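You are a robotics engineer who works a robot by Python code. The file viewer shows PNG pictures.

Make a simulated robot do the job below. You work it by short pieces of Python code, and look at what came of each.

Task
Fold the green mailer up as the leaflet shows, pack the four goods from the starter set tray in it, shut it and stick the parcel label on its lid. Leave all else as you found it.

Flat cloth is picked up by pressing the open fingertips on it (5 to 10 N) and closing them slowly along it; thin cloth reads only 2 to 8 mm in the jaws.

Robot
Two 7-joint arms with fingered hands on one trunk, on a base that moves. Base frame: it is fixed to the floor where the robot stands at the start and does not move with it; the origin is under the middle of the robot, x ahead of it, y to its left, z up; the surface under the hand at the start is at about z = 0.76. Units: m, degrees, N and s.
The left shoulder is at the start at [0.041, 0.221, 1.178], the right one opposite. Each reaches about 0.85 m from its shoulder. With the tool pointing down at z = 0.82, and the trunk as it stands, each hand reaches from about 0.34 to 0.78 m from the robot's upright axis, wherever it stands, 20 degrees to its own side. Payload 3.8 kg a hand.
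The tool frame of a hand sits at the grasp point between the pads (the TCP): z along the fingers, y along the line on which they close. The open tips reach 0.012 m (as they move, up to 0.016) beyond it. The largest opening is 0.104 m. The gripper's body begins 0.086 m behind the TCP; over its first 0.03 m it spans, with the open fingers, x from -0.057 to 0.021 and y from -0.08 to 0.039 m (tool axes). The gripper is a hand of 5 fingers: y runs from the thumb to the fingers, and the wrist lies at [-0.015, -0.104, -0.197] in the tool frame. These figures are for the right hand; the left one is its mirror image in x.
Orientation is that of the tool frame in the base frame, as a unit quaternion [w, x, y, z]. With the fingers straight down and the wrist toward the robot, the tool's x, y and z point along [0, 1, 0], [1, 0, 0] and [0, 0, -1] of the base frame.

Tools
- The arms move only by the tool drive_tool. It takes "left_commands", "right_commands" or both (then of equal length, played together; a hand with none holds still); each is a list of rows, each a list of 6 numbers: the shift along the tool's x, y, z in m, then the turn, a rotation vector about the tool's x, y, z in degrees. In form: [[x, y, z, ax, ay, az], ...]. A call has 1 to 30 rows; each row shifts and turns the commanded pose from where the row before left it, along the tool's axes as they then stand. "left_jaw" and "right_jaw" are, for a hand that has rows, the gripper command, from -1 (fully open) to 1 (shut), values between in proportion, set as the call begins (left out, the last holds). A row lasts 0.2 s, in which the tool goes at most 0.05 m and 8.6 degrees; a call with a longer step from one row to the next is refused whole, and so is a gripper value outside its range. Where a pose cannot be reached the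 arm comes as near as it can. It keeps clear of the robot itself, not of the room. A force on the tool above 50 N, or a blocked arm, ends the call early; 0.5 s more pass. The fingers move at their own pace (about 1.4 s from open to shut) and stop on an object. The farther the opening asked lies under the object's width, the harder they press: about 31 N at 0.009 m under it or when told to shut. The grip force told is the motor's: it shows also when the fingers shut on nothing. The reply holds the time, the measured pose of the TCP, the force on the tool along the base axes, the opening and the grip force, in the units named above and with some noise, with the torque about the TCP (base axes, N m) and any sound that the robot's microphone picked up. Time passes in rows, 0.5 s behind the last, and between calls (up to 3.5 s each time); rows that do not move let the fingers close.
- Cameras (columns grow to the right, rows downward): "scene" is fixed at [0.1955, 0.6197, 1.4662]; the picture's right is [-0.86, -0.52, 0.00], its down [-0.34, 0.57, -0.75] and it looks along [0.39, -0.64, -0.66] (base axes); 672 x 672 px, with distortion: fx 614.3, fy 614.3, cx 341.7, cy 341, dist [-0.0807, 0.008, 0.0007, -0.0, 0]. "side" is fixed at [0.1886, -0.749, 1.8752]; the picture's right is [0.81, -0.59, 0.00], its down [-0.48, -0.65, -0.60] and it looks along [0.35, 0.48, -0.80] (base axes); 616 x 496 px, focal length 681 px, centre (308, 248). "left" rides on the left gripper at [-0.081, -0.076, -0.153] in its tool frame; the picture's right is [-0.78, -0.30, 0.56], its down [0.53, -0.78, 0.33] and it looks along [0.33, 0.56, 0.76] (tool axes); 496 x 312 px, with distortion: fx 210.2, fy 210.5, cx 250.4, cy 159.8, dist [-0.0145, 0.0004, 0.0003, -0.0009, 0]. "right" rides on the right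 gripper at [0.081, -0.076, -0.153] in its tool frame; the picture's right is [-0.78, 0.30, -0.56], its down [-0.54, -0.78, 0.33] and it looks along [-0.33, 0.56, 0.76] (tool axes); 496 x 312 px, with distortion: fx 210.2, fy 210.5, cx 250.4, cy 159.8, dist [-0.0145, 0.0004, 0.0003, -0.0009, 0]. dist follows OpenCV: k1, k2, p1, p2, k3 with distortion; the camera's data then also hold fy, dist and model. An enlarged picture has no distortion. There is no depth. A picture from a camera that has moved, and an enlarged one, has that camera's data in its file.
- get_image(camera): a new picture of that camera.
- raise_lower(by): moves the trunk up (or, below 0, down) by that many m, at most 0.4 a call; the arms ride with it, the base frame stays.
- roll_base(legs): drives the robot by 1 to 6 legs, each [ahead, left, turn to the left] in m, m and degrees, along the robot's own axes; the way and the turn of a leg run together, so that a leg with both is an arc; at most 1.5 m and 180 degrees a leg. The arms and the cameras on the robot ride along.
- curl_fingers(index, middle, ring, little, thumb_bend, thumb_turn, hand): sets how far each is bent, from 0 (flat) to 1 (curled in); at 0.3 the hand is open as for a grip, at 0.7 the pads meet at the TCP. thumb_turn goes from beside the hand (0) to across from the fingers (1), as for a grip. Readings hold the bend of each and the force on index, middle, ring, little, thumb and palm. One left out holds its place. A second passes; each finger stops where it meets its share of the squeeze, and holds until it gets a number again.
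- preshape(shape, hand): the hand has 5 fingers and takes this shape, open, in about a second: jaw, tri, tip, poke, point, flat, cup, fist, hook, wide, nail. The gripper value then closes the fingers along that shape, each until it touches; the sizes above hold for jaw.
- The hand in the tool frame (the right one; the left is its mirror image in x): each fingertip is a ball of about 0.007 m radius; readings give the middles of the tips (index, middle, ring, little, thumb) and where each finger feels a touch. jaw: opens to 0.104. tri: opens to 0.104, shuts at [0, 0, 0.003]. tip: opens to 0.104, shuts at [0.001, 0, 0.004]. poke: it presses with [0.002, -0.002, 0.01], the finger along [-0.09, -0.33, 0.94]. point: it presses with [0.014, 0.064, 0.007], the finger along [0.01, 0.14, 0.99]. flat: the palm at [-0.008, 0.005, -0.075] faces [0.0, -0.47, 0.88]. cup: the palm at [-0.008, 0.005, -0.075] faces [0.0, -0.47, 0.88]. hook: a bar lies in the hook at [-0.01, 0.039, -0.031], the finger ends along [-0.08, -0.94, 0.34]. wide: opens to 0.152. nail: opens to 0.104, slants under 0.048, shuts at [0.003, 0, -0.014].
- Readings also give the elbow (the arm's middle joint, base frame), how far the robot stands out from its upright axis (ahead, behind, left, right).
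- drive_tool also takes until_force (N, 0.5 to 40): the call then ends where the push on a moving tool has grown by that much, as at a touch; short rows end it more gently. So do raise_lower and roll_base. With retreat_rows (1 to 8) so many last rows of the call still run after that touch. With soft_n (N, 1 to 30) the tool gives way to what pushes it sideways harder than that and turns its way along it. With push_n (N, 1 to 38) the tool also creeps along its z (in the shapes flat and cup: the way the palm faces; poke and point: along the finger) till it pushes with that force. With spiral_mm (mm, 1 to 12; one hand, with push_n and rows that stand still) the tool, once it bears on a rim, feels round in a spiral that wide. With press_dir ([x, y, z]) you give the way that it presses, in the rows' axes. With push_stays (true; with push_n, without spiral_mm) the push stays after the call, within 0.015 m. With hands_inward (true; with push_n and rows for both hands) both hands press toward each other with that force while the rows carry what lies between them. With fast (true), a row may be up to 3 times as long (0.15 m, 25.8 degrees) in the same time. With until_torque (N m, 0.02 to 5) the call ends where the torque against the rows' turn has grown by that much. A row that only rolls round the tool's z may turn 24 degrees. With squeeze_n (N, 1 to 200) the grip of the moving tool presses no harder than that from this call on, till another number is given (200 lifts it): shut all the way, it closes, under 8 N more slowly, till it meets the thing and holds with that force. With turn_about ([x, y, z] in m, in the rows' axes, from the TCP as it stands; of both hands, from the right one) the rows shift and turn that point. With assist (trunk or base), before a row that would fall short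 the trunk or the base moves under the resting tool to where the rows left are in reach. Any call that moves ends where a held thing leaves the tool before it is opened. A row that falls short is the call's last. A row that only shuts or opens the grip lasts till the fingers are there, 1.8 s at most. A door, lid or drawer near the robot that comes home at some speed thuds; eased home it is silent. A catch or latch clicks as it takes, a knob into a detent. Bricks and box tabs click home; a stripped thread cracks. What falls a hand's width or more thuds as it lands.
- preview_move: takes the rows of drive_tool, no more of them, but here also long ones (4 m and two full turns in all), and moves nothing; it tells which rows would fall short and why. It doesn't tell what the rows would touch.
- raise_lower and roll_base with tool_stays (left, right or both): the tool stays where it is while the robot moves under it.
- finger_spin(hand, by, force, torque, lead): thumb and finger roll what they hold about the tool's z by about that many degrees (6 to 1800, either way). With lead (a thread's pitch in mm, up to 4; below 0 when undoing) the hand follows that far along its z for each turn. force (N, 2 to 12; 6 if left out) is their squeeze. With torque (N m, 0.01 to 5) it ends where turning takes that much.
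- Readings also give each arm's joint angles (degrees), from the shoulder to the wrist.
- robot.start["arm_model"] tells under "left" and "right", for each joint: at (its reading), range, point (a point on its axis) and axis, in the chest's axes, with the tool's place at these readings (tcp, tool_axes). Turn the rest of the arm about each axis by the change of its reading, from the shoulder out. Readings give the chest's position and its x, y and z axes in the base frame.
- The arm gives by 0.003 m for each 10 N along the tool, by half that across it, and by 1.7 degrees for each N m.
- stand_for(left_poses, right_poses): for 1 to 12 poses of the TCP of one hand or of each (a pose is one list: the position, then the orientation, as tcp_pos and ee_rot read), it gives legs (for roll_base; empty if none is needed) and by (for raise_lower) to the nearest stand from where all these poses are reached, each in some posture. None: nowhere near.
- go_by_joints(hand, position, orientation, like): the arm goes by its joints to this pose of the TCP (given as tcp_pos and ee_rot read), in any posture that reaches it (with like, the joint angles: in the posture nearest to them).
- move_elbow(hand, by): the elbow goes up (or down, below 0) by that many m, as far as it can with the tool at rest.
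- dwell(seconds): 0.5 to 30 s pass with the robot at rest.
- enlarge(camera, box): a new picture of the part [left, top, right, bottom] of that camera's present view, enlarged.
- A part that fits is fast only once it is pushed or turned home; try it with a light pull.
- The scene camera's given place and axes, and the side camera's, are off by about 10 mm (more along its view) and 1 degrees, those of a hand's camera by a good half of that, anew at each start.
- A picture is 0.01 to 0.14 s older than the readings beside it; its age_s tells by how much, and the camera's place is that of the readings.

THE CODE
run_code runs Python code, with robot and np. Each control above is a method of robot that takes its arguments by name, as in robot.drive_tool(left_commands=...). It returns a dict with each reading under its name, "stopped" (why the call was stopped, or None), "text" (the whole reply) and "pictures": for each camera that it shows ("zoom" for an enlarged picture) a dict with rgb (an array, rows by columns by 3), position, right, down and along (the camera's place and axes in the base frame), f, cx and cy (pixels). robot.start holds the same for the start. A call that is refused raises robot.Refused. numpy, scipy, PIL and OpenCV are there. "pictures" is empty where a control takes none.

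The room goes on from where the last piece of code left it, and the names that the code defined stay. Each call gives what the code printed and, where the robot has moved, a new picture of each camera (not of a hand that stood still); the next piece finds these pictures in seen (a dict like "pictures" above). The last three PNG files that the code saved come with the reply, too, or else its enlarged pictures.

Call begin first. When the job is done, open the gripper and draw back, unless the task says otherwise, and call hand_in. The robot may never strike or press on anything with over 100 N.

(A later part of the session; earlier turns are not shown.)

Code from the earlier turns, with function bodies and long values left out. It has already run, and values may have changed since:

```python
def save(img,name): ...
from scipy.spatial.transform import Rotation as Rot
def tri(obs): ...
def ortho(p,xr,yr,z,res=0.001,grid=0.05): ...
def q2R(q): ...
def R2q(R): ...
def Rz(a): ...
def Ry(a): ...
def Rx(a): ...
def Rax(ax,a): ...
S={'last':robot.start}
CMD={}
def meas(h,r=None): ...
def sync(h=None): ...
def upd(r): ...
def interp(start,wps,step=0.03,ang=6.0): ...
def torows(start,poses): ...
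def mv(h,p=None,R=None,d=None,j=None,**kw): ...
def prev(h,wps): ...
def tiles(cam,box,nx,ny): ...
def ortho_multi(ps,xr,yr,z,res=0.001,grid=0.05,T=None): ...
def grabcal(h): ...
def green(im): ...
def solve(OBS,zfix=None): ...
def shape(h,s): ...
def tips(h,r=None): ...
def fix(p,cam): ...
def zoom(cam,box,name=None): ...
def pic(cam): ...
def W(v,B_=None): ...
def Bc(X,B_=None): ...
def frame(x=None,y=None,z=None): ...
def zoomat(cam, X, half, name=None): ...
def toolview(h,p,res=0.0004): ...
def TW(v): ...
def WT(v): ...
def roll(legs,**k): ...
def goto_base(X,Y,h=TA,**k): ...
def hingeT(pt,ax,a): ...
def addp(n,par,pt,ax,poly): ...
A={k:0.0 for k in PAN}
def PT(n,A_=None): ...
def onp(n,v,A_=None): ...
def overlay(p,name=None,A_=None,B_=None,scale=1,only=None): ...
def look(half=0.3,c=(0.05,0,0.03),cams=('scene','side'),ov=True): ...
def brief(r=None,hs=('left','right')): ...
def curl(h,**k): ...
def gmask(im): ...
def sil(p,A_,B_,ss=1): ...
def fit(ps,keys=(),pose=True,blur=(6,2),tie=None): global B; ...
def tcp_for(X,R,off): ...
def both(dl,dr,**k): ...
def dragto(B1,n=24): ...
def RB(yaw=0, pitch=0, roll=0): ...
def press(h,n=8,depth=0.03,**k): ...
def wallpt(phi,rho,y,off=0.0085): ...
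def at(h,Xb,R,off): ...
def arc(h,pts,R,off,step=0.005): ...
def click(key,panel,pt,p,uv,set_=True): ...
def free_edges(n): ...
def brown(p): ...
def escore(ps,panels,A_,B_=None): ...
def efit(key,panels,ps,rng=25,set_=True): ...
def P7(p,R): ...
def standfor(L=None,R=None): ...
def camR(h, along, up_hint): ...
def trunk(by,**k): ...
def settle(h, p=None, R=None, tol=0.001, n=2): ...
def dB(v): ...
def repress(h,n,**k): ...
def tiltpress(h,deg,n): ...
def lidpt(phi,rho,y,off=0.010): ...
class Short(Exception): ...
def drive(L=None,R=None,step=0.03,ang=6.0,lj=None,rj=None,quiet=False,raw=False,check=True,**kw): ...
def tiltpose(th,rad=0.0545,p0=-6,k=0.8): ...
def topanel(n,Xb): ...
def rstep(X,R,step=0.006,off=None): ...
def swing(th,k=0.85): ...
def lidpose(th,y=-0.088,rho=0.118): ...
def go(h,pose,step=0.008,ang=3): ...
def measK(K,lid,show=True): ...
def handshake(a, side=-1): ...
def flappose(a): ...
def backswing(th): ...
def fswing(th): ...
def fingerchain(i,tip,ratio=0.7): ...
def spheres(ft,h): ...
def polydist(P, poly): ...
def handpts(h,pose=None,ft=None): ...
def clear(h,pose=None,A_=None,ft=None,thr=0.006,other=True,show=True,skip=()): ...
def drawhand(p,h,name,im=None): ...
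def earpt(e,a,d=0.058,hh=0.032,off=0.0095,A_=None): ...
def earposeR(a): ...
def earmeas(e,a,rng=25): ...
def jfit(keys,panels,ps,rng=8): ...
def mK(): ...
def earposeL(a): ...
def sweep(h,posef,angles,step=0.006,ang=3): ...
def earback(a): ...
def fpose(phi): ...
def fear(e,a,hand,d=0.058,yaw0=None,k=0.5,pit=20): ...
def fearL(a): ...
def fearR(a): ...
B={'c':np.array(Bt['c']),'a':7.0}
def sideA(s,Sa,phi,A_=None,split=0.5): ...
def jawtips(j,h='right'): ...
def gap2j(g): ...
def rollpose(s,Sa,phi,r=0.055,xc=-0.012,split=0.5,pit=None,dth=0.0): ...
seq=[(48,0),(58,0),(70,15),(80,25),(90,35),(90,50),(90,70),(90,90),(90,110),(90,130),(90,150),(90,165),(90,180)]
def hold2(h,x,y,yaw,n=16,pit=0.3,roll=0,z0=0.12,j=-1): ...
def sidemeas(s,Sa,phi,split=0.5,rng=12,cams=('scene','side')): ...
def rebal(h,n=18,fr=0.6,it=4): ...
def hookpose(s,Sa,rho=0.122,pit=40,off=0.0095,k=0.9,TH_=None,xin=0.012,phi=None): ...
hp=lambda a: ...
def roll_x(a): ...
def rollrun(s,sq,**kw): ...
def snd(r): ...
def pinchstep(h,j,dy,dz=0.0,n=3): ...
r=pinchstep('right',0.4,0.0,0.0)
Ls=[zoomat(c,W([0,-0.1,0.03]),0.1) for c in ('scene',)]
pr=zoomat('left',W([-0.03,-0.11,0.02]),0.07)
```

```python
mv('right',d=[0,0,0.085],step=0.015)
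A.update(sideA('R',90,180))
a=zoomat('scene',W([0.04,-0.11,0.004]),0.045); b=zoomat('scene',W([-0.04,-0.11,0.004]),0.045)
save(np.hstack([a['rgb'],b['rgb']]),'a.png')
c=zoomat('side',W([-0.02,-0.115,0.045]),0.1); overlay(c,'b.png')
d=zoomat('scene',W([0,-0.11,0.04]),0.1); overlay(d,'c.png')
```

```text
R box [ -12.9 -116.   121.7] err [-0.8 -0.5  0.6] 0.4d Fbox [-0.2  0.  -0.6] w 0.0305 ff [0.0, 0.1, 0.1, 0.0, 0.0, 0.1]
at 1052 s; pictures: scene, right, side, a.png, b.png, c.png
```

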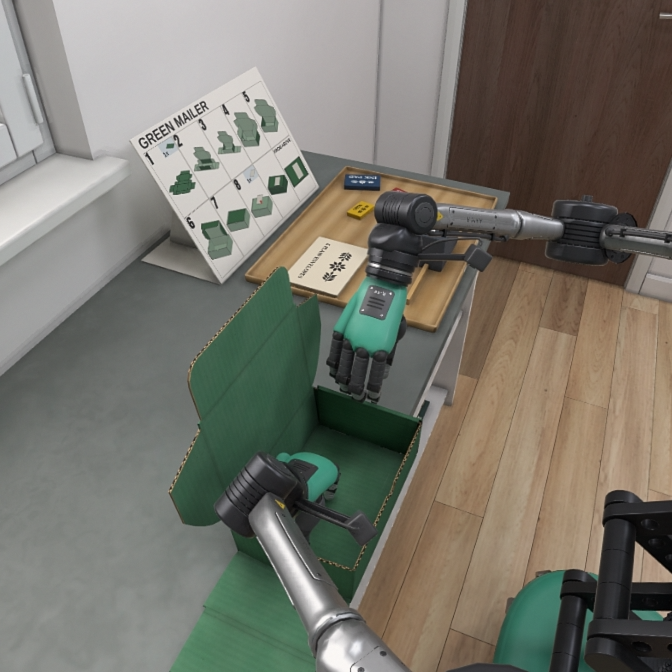

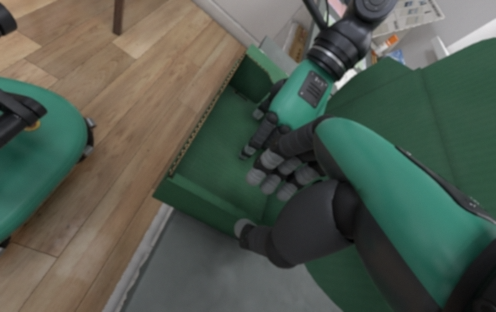

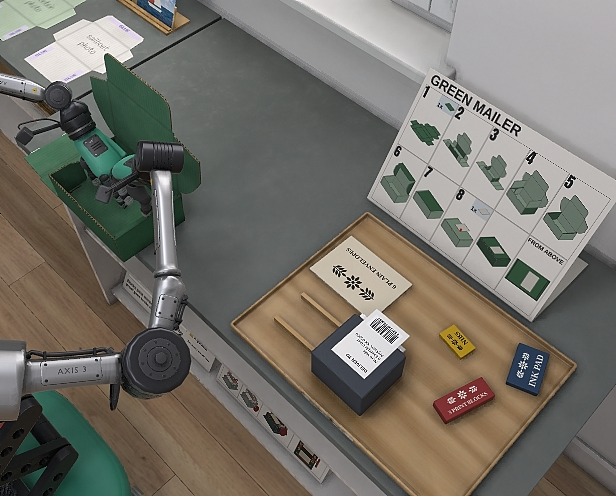

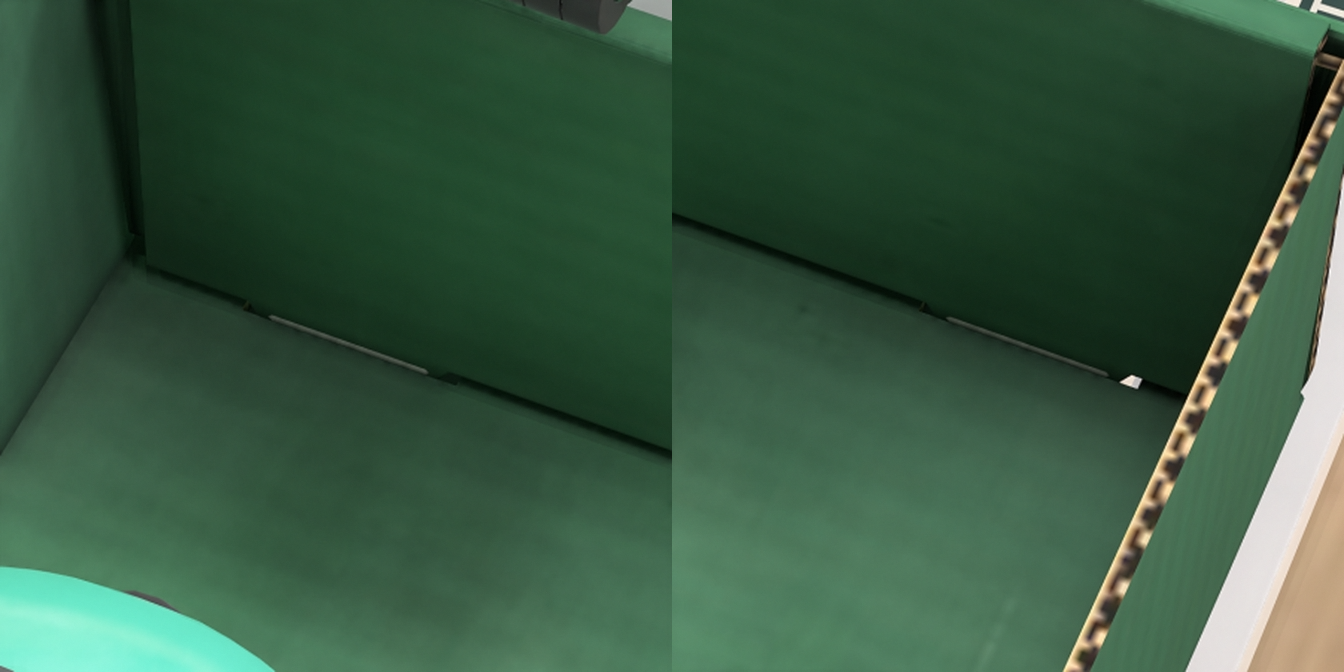

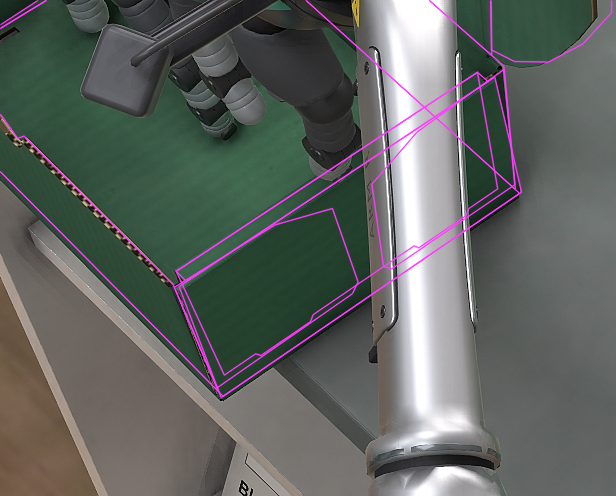

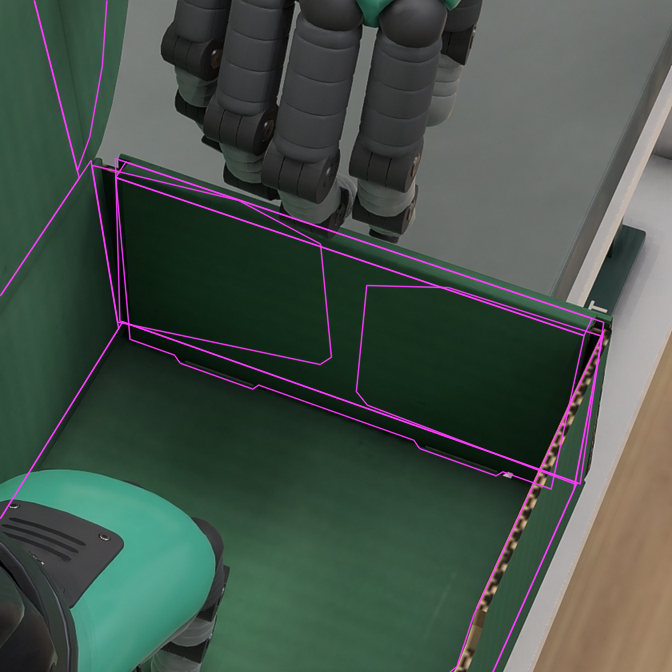

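```python
R=RB(90,0)
drive(R=[(W([-0.012,-0.1145,0.108]),R)],rj=1.0)
r=upd(robot.drive_tool(right_commands=[[0]*6]*3,right_jaw=1.0))
r=mv('right',d=[0,0,-0.025],step=0.002,until_force=2); print(snd(r), r.get('right_touch'))
for n in (5,9,13):
    r=upd(robot.drive_tool(right_commands=[[0]*6]*5,push_n=n)); sync('right'); brief(r,('right',)); print(snd(r))
a=zoomat('scene',W([0.04,-0.11,0.004]),0.045); b=zoomat('scene',W([-0.04,-0.11,0.004]),0.045)
save(np.hstack([a['rgb'],b['rgb']]),'a.png')
mv('right',d=[0,0,0.025],step=0.006)
a=zoomat('scene',W([0.04,-0.11,0.004]),0.045); b=zoomat('scene',W([-0.04,-0.11,0.004]),0.045)
save(np.hstack([a['rgb'],b['rgb']]),'b.png')
```

```text
R box [ -11.5 -115.8  107.7] err [ 0.6 -1.2 -0.3] 0.3d Fbox [0.1 0.7 1.1] w 0.018 ff [0.0, 0.1, 0.0, 0.0, 0.0, 0.0]
R box [ -12.  -114.5   89.5] err [0. 0. 0.] 0.0d Fbox [-0.3 -0.6  0.7] w 0.0 ff [0.0, 0.0, 0.1, 0.1, 0.1, 0.1]
  >> stopped in row 12 (right hand): the force on the tool changed by as much as was asked; the commanded pose now lies on the row's line, as far along as the tool got
[] None
R box [ -12.7 -114.4   88.9] err [0. 0. 0.] 0.0d Fbox [0.4 0.9 5.2] w 0.0 ff [0.1, 7.4, 0.1, 0.0, 0.1, 0.0]
[]
R box [ -12.9 -112.9   89.1] err [0. 0. 0.] 0.0d Fbox [-0.4  1.1  8.7] w 0.0 ff [0.0, 0.1, 0.0, 0.0, 0.0, 0.1]
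[]
R box [ -11.8 -112.9   86.9] err [0. 0. 0.] 0.0d Fbox [ 2.1  0.8 13.1] w 0.0 ff [0.0, 15.2, 0.1, 0.0, 0.0, 0.1]
[]
R box [ -11.  -115.3  106.4] err [ 1.1 -2.3 -5.5] 0.4d Fbox [-0.7  0.3  0.2] w 0.0 ff [0.0, 0.0, 0.0, 0.0, 0.0, 0.0]
at 1064 s; pictures: scene, right, side, a.png, b.png
```

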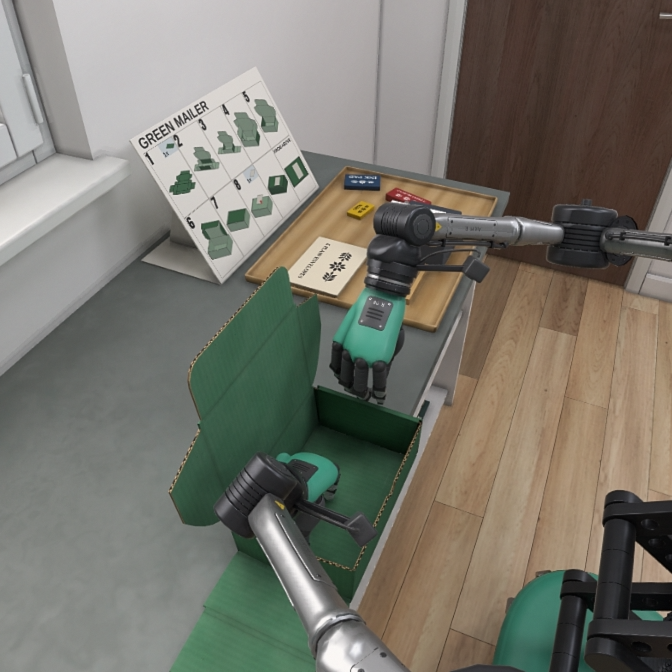

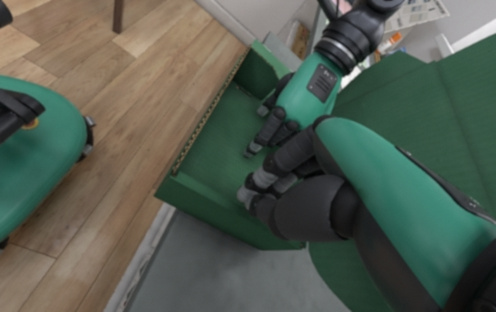

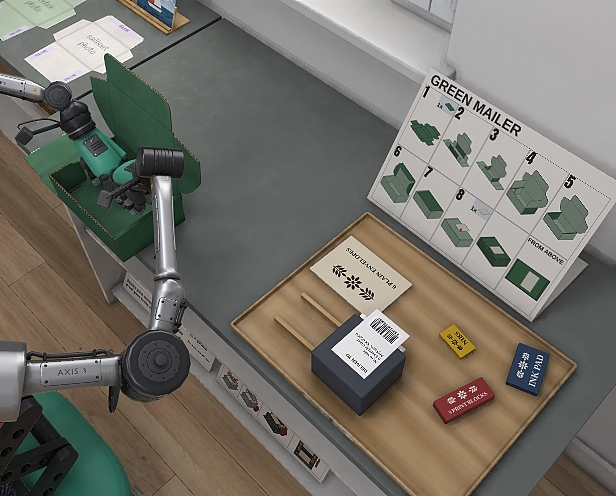

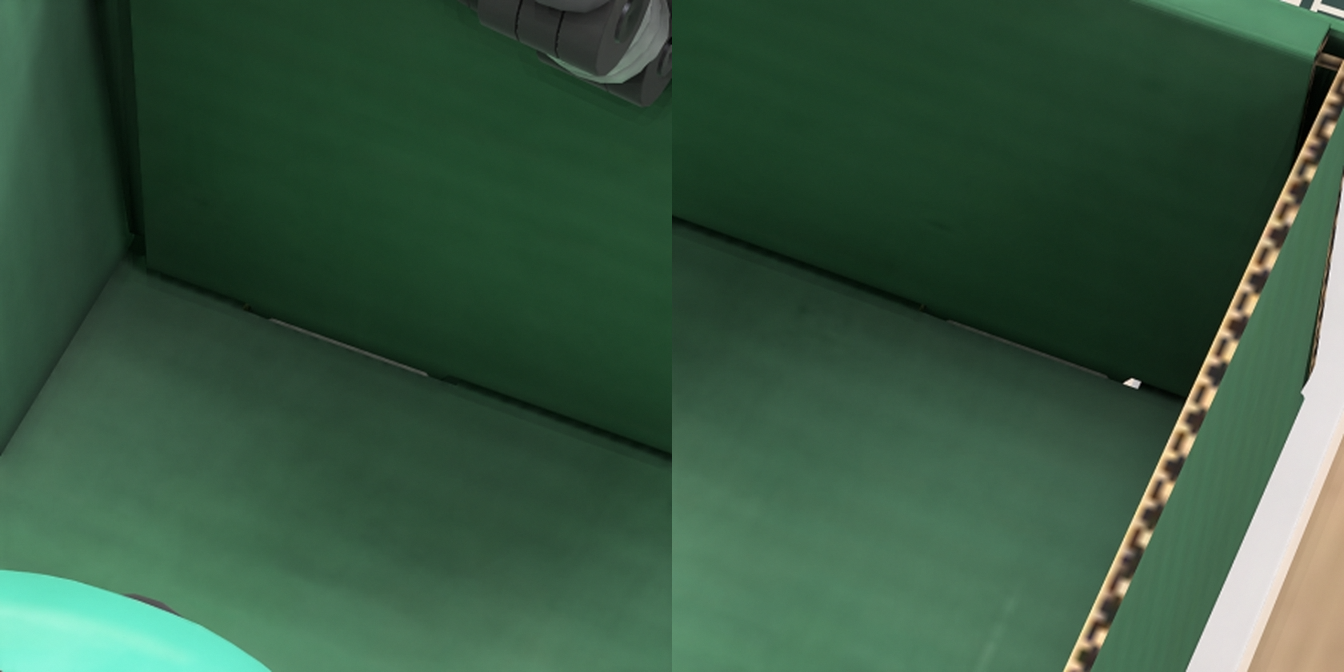

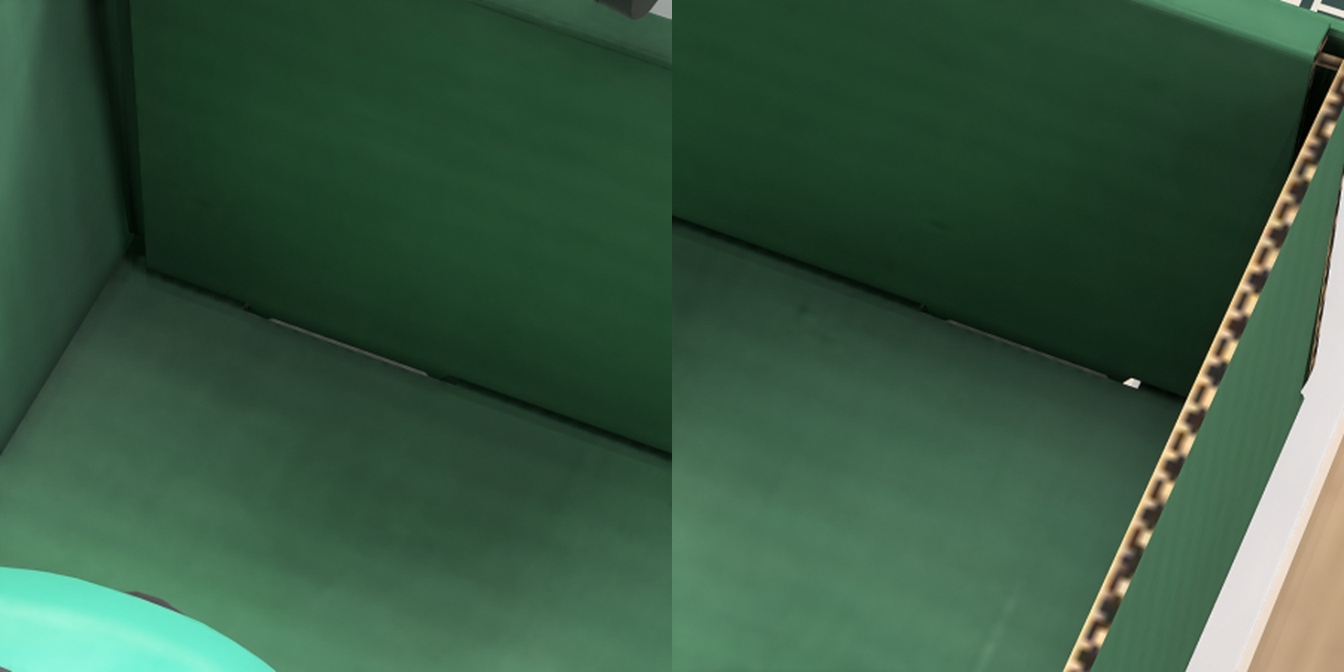

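```python
LOG=[]
_upd0=upd
def upd(r):
    r=_upd0(r)
    ex=[l for l in r['text'].split('\n') if l.strip() and not any(l.startswith(s) for s in ('left_','right_','clock','trunk travel','robot x','stands out','chest ','left joints allow','right joints allow','stopped in row'))]
    if ex: LOG.append((r.get('clock'),ex)); print('   [note]',[e[:150] for e in ex])
    return r
sync('right')
drive(R=[(W([-0.03,-0.2,0.14]),RB(80,5))])
mv('left',d=[0,0,0.028],step=0.006); sync('left')
Rp=RB(-90,0.3,-14)
drive(L=[(W([-0.045,0.01,0.04]),Rp),(W([-0.05,0.01,0.026]),Rp)],step=0.012,lj=-1); 
Bt={'c':TW([0.461,0.160,0.76]),'a':10.0}
Rt=Rz(Bt['a']-B['a'])@Rp
drive(L=[(W([-0.064,0.01,0.024]),Rp),(W([-0.0685,0.01,0.024],Bt),Rt)],step=0.003,ang=0.7)
mv('left',d=dB([0.018,0,0.002]),step=0.008)
mv('left',d=[0,0,0.11])
B={'c':np.array(Bt['c']),'a':10.0}
A['K']=88
ps=[zoomat(c,W([0.03,0,0.06]),0.33) for c in ('scene','side')]
fit(ps,keys=('K','lid'))
overlay(ps[0],'a.png'); overlay(ps[1],'b.png')
```

```text
R box [ -32.4 -200.2  138.4] err [-2.3 -0.5 -1.6] 0.5d Fbox [ 0.   0.2 -0.3] w 0.0 ff [0.0, 0.0, 0.0, 0.0, 0.0, 0.1]
L box [ 2.  44.7 32.9] err [-1.1 -2.  -9.2] 0.9d Fbox [ 1.3 -0.2 -0.6] w 0.0776 ff [0.1, 0.0, 0.1, 0.0, 0.1, 0.0]
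L box [-48.6   9.8  24.8] err [ 1.4 -0.1 -1.2] 0.4d Fbox [-0.1  1.   0.6] w 0.0911 ff [0.0, 0.0, 0.1, 0.0, 0.1, 0.1]
L box [-73.2   5.9  21.4] err [-0.4  1.6 -2.6] 0.2d Fbox [0.3 1.6 0.6] w 0.0911 ff [0.1, 0.0, 0.0, 0.0, 0.4, 0.0]
L box [-52.9   4.1  23.3] err [ 2.2 -0.  -2.7] 0.2d Fbox [-0.3  0.4  0.8] w 0.0911 ff [0.0, 0.1, 0.0, 0.1, 0.1, 0.0]
L box [-55.2   5.9 134.7] err [-0.3  1.5 -1.3] 0.2d Fbox [ 1.1  0.4 -0.6] w 0.0911 ff [0.0, 0.0, 0.1, 0.0, 0.1, 0.1]
B [0.4596 0.1612 0.76  ] 8.78 {'K': np.float64(87.3), 'lid': np.float64(-4.2)}
at 1078 s; pictures: scene, right, left, side, a.png, b.png
```

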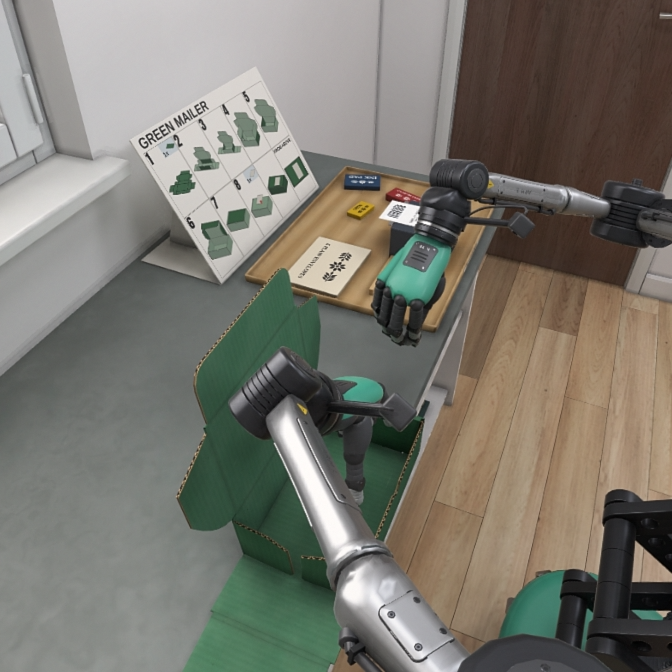

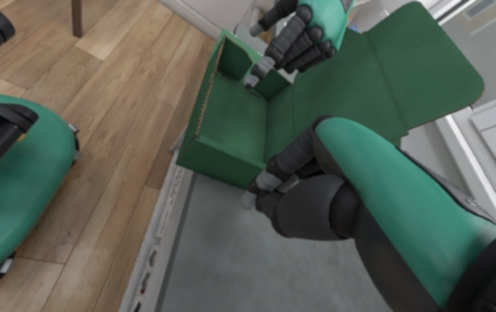

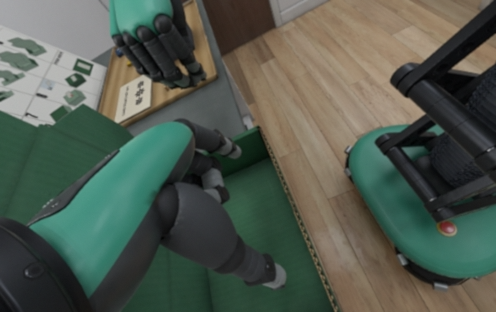

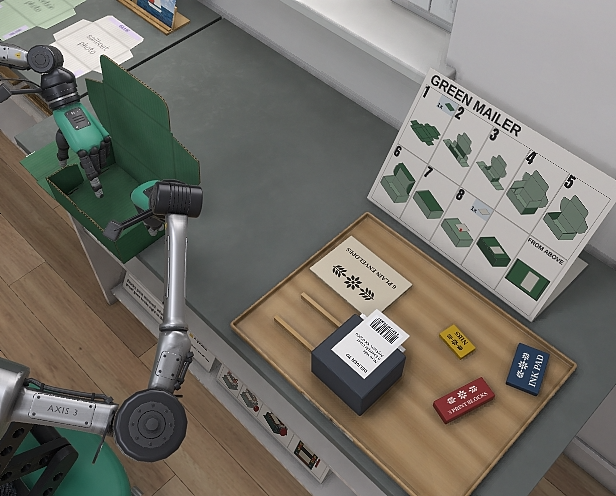

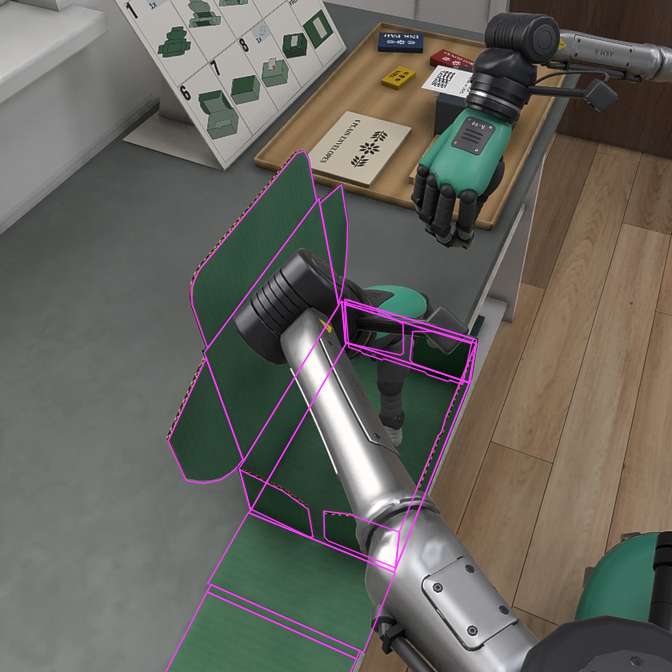

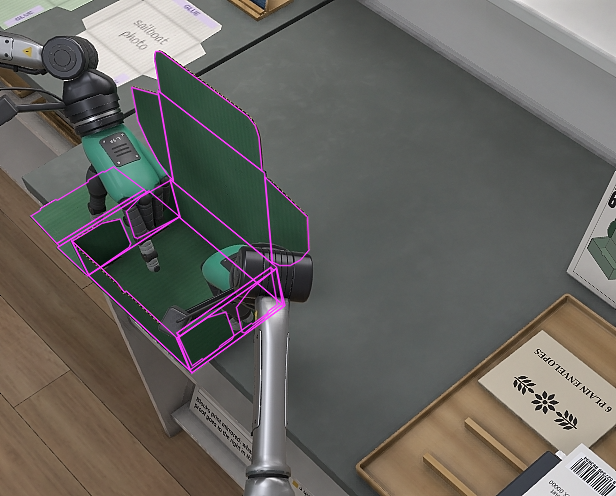

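```python
drive(L=[(W([-0.02,0.26,0.13]),RB(-60,15))],R=[(W([-0.01,-0.05,0.14]),RB(88,0.3))])
goto_base(-0.065,0.245,tool_stays='both')
shape('right','tip'); shape('left','nail')
r=upd(robot.drive_tool(left_commands=[[0]*6]*5,left_jaw=0.2))
curl('left',index=0.95); r=upd(robot.dwell(seconds=1.0))
THl=np.array(S['last']['left_fingertips'][4]); print(S['last']['left_fingertips'])
hpl=lambda a,**k: hookpose('L',a,TH_=THl,**k)
p0,_=hpl(0,off=0.013); pre=(p0[0]+dB([-0.028,0,0]),p0[1]); hi=(pre[0]+[0,0,0.05],p0[1])
for a in (0,30,60,88):
    p,A_=hpl(a); print(a,np.round(Bc(p[0]),3),end=''); clear('left',p,A_,thr=0.012,other=False)
print(prev('left',interp(CMD['left'],[hi],0.04,10)+[pre,p0]+[hpl(a)[0] for a in (20,40,60,75,88)])[:300])
print(prev('left',[rollpose('L',a,ph)[0] for a,ph in seq])[:300])
print(prev('right',[(W([0,-0.046,0.011]),RB(88))])[:300])
```

```text
L box [-18.8 261.8 128.3] err [ 0.9  1.9 -1.7] 0.2d Fbox [ 0.4 -0.6 -0.3] w 0.0911 ff [0.1, 0.0, 0.0, 0.0, 0.1, 0.0]
R box [-10.8 -47.7 138.8] err [-1.2  2.2 -1.2] 0.3d Fbox [-0.8 -0.5  0.2] w 0.0 ff [0.0, 0.1, 0.0, 0.1, 0.0, 0.2]
base [-0.1036, 0.2347, 8.4] None
right tip bend [0.34, 0.91, 0.93, 0.94, 0.34, 1.0] tips [[0.0012, 0.0539, 0.0039], [-0.0084, -0.0054, -0.0441], [-0.0248, -0.0096, -0.0516], [-0.0354, -0.0098, -0.0576], [-0.0027, -0.0548, 0.0035]]
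left nail bend [0.31, 0.93, 0.95, 0.96, 0.34, 0.98] tips [[-0.0005, 0.0578, 0.002], [0.009, -0.0042, -0.0472], [0.0253, -0.0073, -0.0562], [0.0374, -0.0082, -0.0622], [0.0004, -0.0593, 0.0004]]
left bend [0.77, 0.93, 0.95, 0.96, 0.42, 1.0] tips [[-0.0069, 0.0099, -0.0202], [0.009, -0.0042, -0.0472], [0.0253, -0.0073, -0.0562], [0.0374, -0.0082, -0.0622], [-0.0007, -0.0285, -0.0148]]
[[-0.0049, -0.0058, -0.037], [0.009, -0.0042, -0.0472], [0.0253, -0.0073, -0.0562], [0.0374, -0.0082, -0.0622], [-0.0007, -0.0285, -0.0148]]
0 [-0.029  0.241 -0.001]   clr: table/th2 -28 table/th3 -28 table/th1 -4 IL/th3 0 IL/th2 7 IL/th1 11
30 [-0.029  0.225  0.063]   clr: IL/th3 0 IL/th2 7 IL/th1 11
60 [-0.029  0.179  0.109]   clr: IL/th3 0 IL/th2 7 IL/th1 11
88 [-0.029  0.122  0.125]   clr: IL/th3 0 IL/th2 7 IL/th1 11
left hand would fall short: row 6, 7, 8, 9, 10, 11, 12, 13, 14 (row 6: the arm would meet the robot's body; short by 0.008 m and 6.0 degrees; another posture of the arm reaches the last pose; with assist the robot looks for a place from which the rows are in reach)
left fingertips at the last pose, 
every row is in reach
left fingertips at the last pose, as now bent (base frame): [[0.399, 0.338, 0.833], [0.413, 0.335, 0.835], [0.429, 0.339, 0.844], [0.441, 0.341, 0.85], [0.399, 0.361, 0.806]]
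every row is in reach
right fingertips at the last pose, as now bent (base frame): [[0.432, 0.236, 0.768], [0.447, 0.175, 0.817], [0.464, 0.174, 0.825], [0.476, 0.175, 0.831], [0.446, 0.12, 0.768]]
at 1095 s; pictures: scene, right, left, side
```

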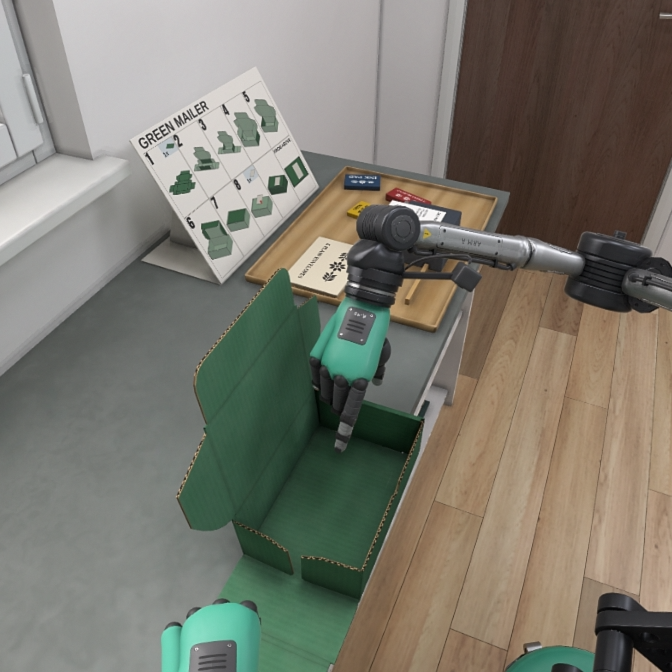

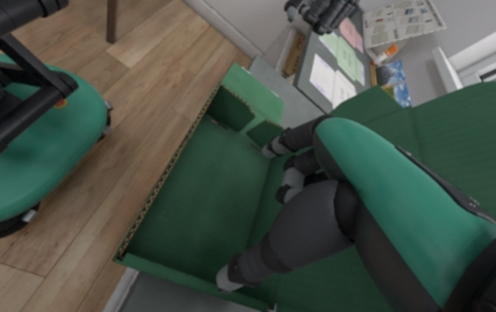

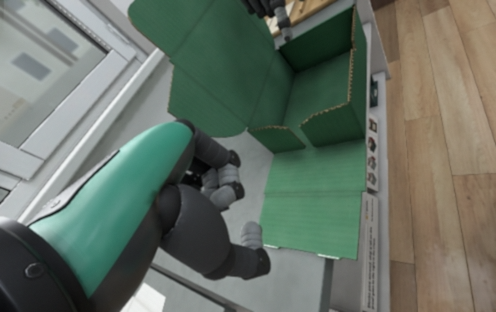

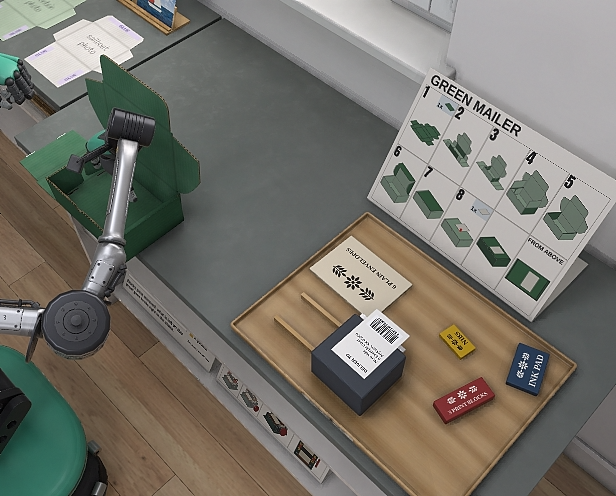

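```python
print(S['last']['left_elbow'],S['last']['left_joint angles'])
r=upd(robot.move_elbow(hand='left',by=-0.2)); sync('left'); print(r['left_elbow'],r['left_joint angles'])
print(prev('left',interp(CMD['left'],[hi],0.04,10)+[pre,p0]+[hpl(a)[0] for a in (20,40,60,75,88)])[:300])
```

```text
[-0.0077, 0.7475, 1.0968] [115.5, 75.6, -109.9, 115.3, -61.9, 35.3, 143.4]
[0.0053, 0.6771, 0.8979] [32.7, 45.0, -7.7, 115.3, -98.9, 75.3, 151.5]
left hand would fall short: row 6, 7, 8, 9, 10, 11, 12, 13, 14 (row 6: the arm would meet the robot's body; short by 0.008 m and 6.0 degrees; another posture of the arm reaches the last pose; with assist the robot looks for a place from which the rows are in reach)
left fingertips at the last pose,
at 1100 s; pictures: scene, side
```

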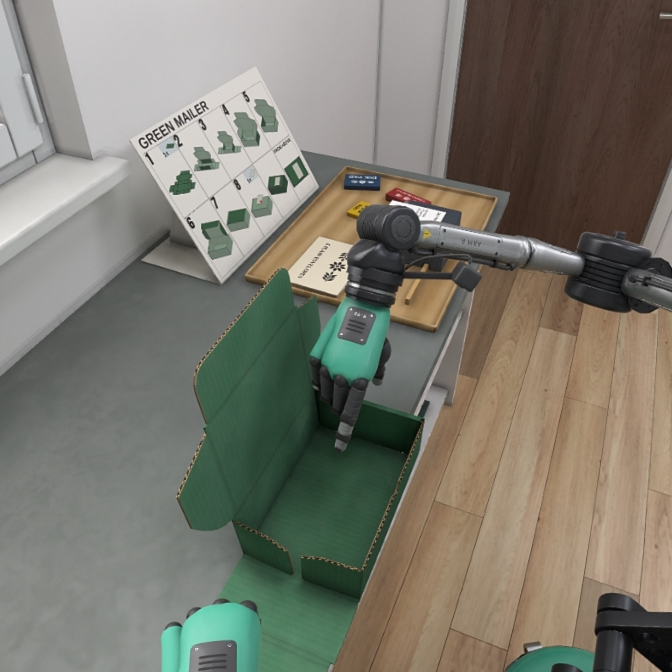

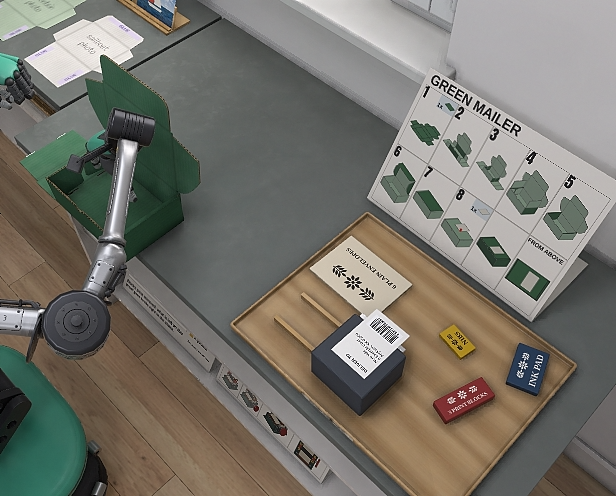

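```python
rest=[pre,p0]+[hpl(a)[0] for a in (20,40,60,75,88)]
print(prev('left',[hi]+rest)[:250]); print()
print(prev('left',[pre]+rest)[:250]); print()
mid=(W([-0.058,0.25,0.06]),RB(-40,35))
print(prev('left',[mid,(hi[0]-[0,0,0.01],RB(-20,40))]+rest)[:250]); print()
standfor(L=[hi,pre,p0,hpl(88)[0]])
print(WT(S['last']['chest position']))
```

```text
left hand would fall short: row 1, 2, 3, 4, 5, 6, 7, 8 (row 1: the arm would meet the robot's body; short by 0.022 m and 15.0 degrees; another posture of the arm reaches the last pose; with assist the robot looks for a place from which the rows are i

left hand would fall short: row 1, 2, 3, 4, 5, 6, 7, 8 (row 1: the arm would meet the robot's body; short by 0.028 m and 13.0 degrees; another posture of the arm reaches the last pose; with assist the robot looks for a place from which the rows are i

left hand would fall short: row 3, 4, 5, 6, 7, 8, 9 (row 3: the arm would meet the robot's body; short by 0.018 m and 10.0 degrees; another posture of the arm reaches the last pose; with assist the robot looks for a place from which the rows are in r

{'text': 'legs: []\nby: 0.0', 'legs': [], 'by': 0.0}
[-0.0358  0.2455  1.0927]
at 1103 s; pictures: scene, side
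```

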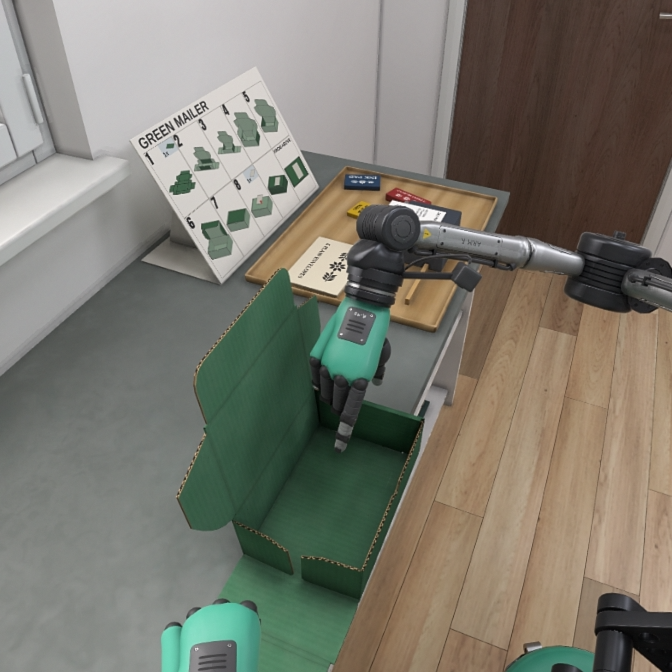

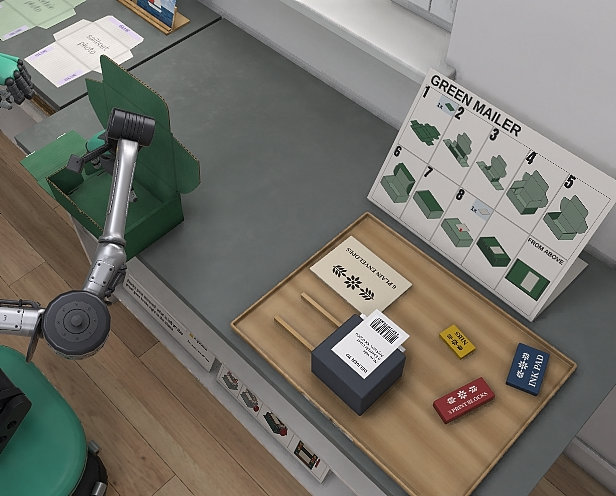

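```python
r=upd(robot.move_elbow(hand='left',by=0.08)); sync('left'); print(r['left_elbow'],r['left_joint angles'])
print(prev('left',[hi]+rest)[:250]); print()
goto_base(-0.095,0.215,tool_stays='both')
print(S['last']['left_elbow'],S['last']['left_joint angles'])
print(prev('left',interp(CMD['left'],[hi],0.04,10)+rest)[:250]); print()
print(prev('left',[rollpose('L',a,ph)[0] for a,ph in seq])[:300])
print(prev('right',[(W([0,-0.046,0.011]),RB(88))])[:300])
```

```text
[-0.0096, 0.7303, 0.9731] [42.5, 63.6, -25.9, 115.4, -86.1, 58.0, 152.5]
left hand would fall short: row 1, 2, 3, 4, 5, 6, 7, 8 (row 1: the arm would meet the robot's body; short by 0.022 m and 15.0 degrees; another posture of the arm reaches the last pose; with assist the robot looks for a place from which the rows are i

base [-0.1197, 0.1995, 8.4] None
[-0.02, 0.6923, 0.9723] [44.6, 61.9, -25.2, 107.4, -82.5, 61.4, 145.4]
left hand would fall short: row 7, 8, 9, 10, 11, 12, 13, 14 (row 7: the arm would meet the robot's body; short by 0.014 m and 10.0 degrees; another posture of the arm reaches the last pose; with assist the robot looks for a place from which the rows 

every row is in reach
left fingertips at the last pose, as now bent (base frame): [[0.399, 0.342, 0.838], [0.413, 0.336, 0.835], [0.428, 0.34, 0.844], [0.44, 0.343, 0.851], [0.398, 0.362, 0.806]]
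every row is in reach
right fingertips at the last pose, as now bent (base frame): [[0.432, 0.237, 0.769], [0.448, 0.176, 0.818], [0.464, 0.175, 0.826], [0.476, 0.176, 0.832], [0.446, 0.121, 0.769]]
at 1109 s; pictures: scene, side
```

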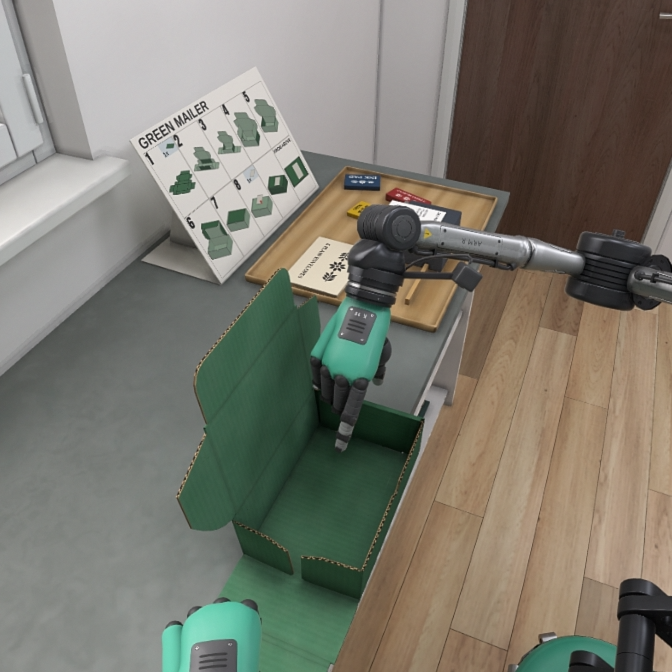

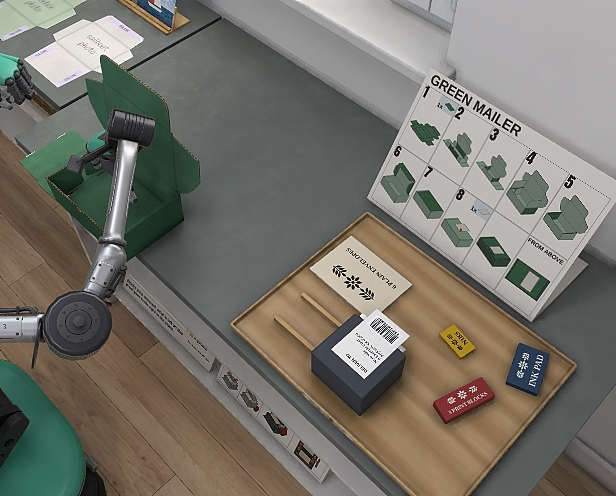

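```python
AM=robot.start['arm_model']
print(type(AM['left']), AM['left'] if not isinstance(AM['left'],dict) else {k:v for k,v in AM['left'].items()})
```

```text
<class 'dict'> {'at': [29.33, 13.68, -17.2, 132.95, 9.43, -115.17, 24.24], 'range': [[-66.0, 170.0], [-23.0, 147.0], [-147.0, 147.0], [2.0, 144.0], [-164.0, 164.0], [-115.0, 115.0], [-172.0, 172.0]], 'point': [[0.0397, 0.1521, 0.0002], [0.0397, 0.2212, 0.0002], [0.0814, 0.2419, -0.074], [0.2044, 0.2817, -0.2351], [0.2647, 0.2421, -0.1534], [0.3339, 0.1592, 0.0418], [0.3716, 0.1592, 0.0017]], 'axis': [[0.0, -1.0, 0.0], [0.8717, 0.0, 0.49], [-0.4761, -0.2365, 0.847], [-0.1471, -0.9282, -0.3418], [-0.3103, 0.3714, -0.8751], [-0.299, -0.9119, -0.2811], [-0.6848, 0.0, 0.7287]], 'slides': [False, False, False, False, False, False, False], 'tcp': [0.4591, 0.1442, -0.143], 'tool_axes': [[-0.0001, 1.0, -0.0001], [0.9941, 0.0001, 0.1083], [0.1083, 0.0, -0.9941]]}
at 1109 s; pictures: none, as the robot has not moved
```

```python
from scipy.optimize import least_squares
def FK(h,q,chest=None):
    m=AM[h]; R=np.eye(3); t=np.zeros(3); pts=[]
    for i in range(7):
        pt=np.array(m['point'][i]); pts.append(R@pt+t)
        ax=np.array(m['axis'][i]); ax=ax/np.linalg.norm(ax)
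        Ri=Rot.from_rotvec(ax*np.radians(q[i]-m['at'][i])).as_matrix()
        t=t+R@(pt-Ri@pt); R=R@Ri
    p=R@np.array(m['tcp'])+t; Rt=R@np.array(m['tool_axes']).T
    cp,ca=chest or (np.array(S['last']['chest position']),np.array(S['last']['chest axes']).T)
    return ca@p+cp, ca@Rt, np.array(pts)@ca.T+cp
for h in ('left','right'):
    p,R,pts=FK(h,S['last'][h+'_joint angles']); print(h,p-meas(h,S['last'])[0],np.degrees(Rot.from_matrix(R@meas(h,S['last'])[1].T).magnitude()),pts[3],S['last'][h+'_elbow'])
def IK(h,pose,q0,w=1e-4,chest=None):
    lo,hi_=np.array(AM[h]['range']).T; q0=np.clip(q0,lo+1,hi_-1)
    def f(q):
        p,R,_=FK(h,q,chest); return np.r_[(p-pose[0]),Rot.from_matrix(R@pose[1].T).as_rotvec()*0.2,(q-q0)*w*0.1]
    s=least_squares(f,q0,bounds=(lo,hi_),x_scale=50); return s.x,np.linalg.norm(f(s.x)[:6])
rng_=np.random.default_rng(0)
def allIK(h,pose,n=25):
    lo,hi_=np.array(AM[h]['range']).T; out=[]
    for i in range(n):
        q,e=IK(h,pose,rng_.uniform(lo,hi_)*0.7+0.3*np.array([40,40,-30,100,0,0,0]))
        if e<0.002: out.append(q)
    return out
for q in sorted(allIK('left',hi),key=lambda q:q[2]): print(np.round(q),np.round(WT(FK('left',q)[2][3]),2))
```

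```text
left [0.0008 0.0011 0.0006] 0.1123515448564585 [-0.019   0.6912  0.9722] [-0.02, 0.6923, 0.9723]
right [0.0005 0.0017 0.0006] 0.18636741344239716 [ 0.2288 -0.1393  0.9933] [0.2281, -0.1414, 0.9941]
[  87.   68. -118.  136.  151.   74.  -69.] [0.1  0.7  1.04]
[  77.   69. -107.  136.  -30.  -72.  107.] [0.09 0.7  1.02]
[ 57.  70. -87. 136. -32. -69. 102.] [0.07 0.7  0.99]
[ 50.  70. -79. 136. -32. -67.  99.] [0.06 0.7  0.98]
[ 49.  70. -78. 136. 148.  67. -81.] [0.06 0.7  0.98]
[ 32.  67. -60. 136. 147.  64. -86.] [0.04 0.69 0.96]
[ 17.  62. -45. 136. -34. -60.  87.] [0.01 0.68 0.93]
[ -5.  40. -20. 136. -32. -47.  62.] [-0.07  0.62  0.86]
[ -6.  39. -19. 136. -32. -46.  61.] [-0.07  0.61  0.85]
[  -6.   38.  -19.  136.  148.   46. -120.] [-0.07  0.61  0.85]
[ -7.  37. -18. 136. -31. -45.  58.] [-0.07  0.6   0.85]
[ -7.  35. -17. 136. -31. -45.  57.] [-0.08  0.6   0.85]
[-13.   9.  -7. 136. -17. -34.  21.] [-0.12  0.48  0.81]
[-14.  -6.  -3. 136.  -3. -32.  -4.] [-0.13  0.4   0.81]
[-15. -20.   1. 136.  10. -33. -27.] [-0.12  0.34  0.83]
[-15. -20.   1. 136.  10. -33. -27.] [-0.12  0.34  0.83]
[-15. -23.   2. 136.  13. -33. -32.] [-0.12  0.32  0.83]
[-15. -23.   2. 136.  13. -33. -32.] [-0.12  0.32  0.83]
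at 1109 s; pictures: none, as the robot has not moved
```

```python
def jpath(h,q1,q0=None,n=10,thr=0.02):
    q0=np.array(S['last'][h+'_joint angles']) if q0 is None else np.array(q0)
    out=[]
    for t in np.linspace(0,1,n+1)[1:]:
        p,R,pts=FK(h,q0+(np.array(q1)-q0)*t); out.append((p,R))
        print(np.round(Bc(p),3),'wrist',np.round(WT(pts[5]),2),'elb',np.round(WT(pts[3]),2),end=''); clear(h,(p,R),thr=thr)
    return out
tgt=(W([-0.06,0.25,0.085]),hi[1])
q1,e=IK('left',tgt,np.array([45,68,-60,136,-32,-62,95.])); print(np.round(q1),e)
jp=jpath('left',q1)
print(prev('left',jp+[hi]+rest)[:250])
```

```text
[ 40.  74. -63. 141. -26. -66.  94.] 4.252139812523547e-07
[-0.016  0.221  0.142] wrist [0.36 0.54 1.04] elb [0.08 0.69 0.97]   clr: 
[-0.015  0.186  0.157] wrist [0.35 0.52 1.02] elb [0.07 0.69 0.98]   clr: 
[-0.015  0.162  0.172] wrist [0.34 0.5  1.01] elb [0.07 0.69 0.98]   clr: 
[-0.014  0.148  0.184] wrist [0.32 0.49 0.99] elb [0.06 0.7  0.98]   clr: 
[-0.012  0.145  0.189] wrist [0.3  0.47 0.98] elb [0.06 0.7  0.98]   clr: 
[-0.01   0.151  0.186] wrist [0.28 0.46 0.96] elb [0.06 0.7  0.98]   clr: 
[-0.011  0.167  0.173] wrist [0.26 0.45 0.95] elb [0.05 0.7  0.99]   clr: 
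[-0.017  0.19   0.15 ] wrist [0.24 0.44 0.94] elb [0.05 0.7  0.99]   clr: 
[-0.033  0.218  0.119] wrist [0.21 0.43 0.93] elb [0.04 0.71 0.99]   clr: 
[-0.06   0.25   0.085] wrist [0.19 0.42 0.93] elb [0.04 0.71 1.  ]   clr: 
every row is in reach
left fingertips at the last pose, as now bent (base frame): [[0.35, 0.305, 0.885], [0.358, 0.304, 0.898], [0.351, 0.3, 0.915], [0.346, 0.297, 0.927], [0.353, 0.343, 0.883]]
at 1111 s; pictures: scene, side
```

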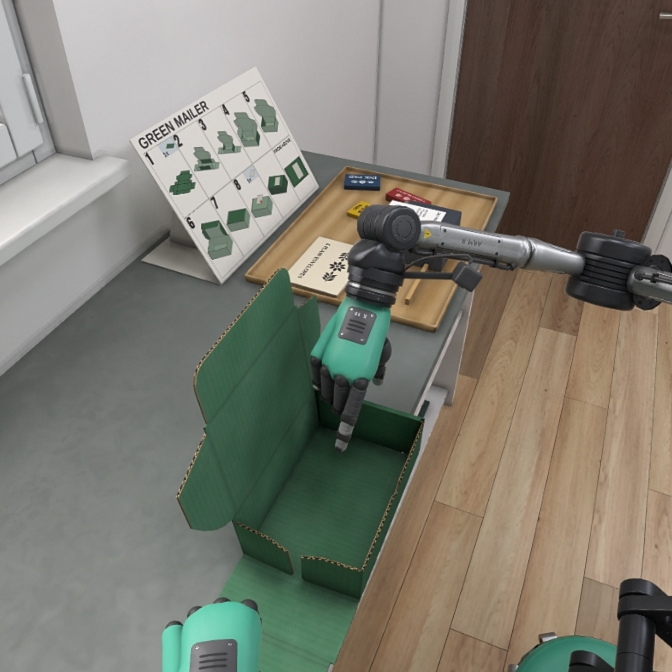

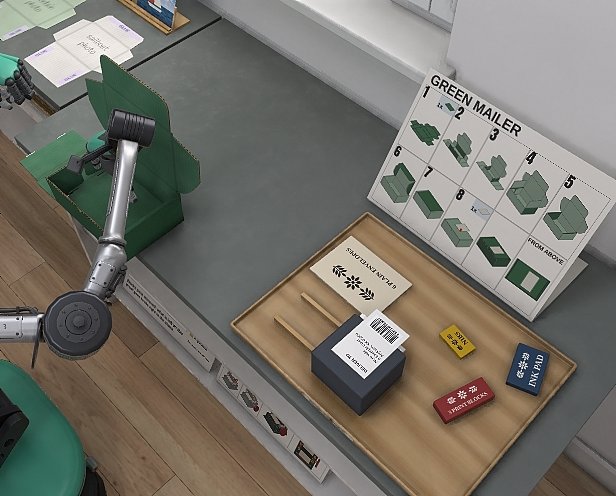

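```python
hold2('right',0.004,-0.046,88,n=18,z0=0.135,j=-0.45)
drive(L=jp+[hi],step=0.035,ang=7); sync('left'); print(S['last']['left_joint angles'])
drive(L=[pre],step=0.015)
pz=zoomat('left',W([-0.07,0.22,0]),0.12); overlay(pz,'a.png')
print(Bc(tips('left'))*1000)
```

```text
clr: table/th3 1 table/idx3 2
R box [  6.8 -45.2  12.8] err [0. 0. 0.] 0.0d Fbox [-0.9 -0.5 18.5] w 0.0754 ff [8.5, 0.0, 0.1, 0.0, 10.3, 0.0]
L box [-55.1 241.7  47.2] err [1.4 1.2 1.7] 0.3d Fbox [-0.2  0.4  0. ] w 0.0231 ff [0.0, 0.0, 0.0, 0.0, 0.0, 0.0]
[11.2, 59.4, -36.5, 136.9, -32.2, -58.0, 81.6]
L box [-58.5 239.2  -5. ] err [-1.6 -1.8 -0.5] 0.1d Fbox [0.  0.  0.9] w 0.0231 ff [0.1, 0.0, 0.1, 0.0, 0.0, 0.0]
[[ -99.6745  235.1491   25.3613]
 [ -92.0864  248.1408   28.4799]
 [-100.2384  264.436    33.4107]
 [-104.7787  276.5311   37.4496]
 [ -89.8878  238.5074  -11.9763]]
at 1128 s; pictures: scene, right, left, side, a.png
```

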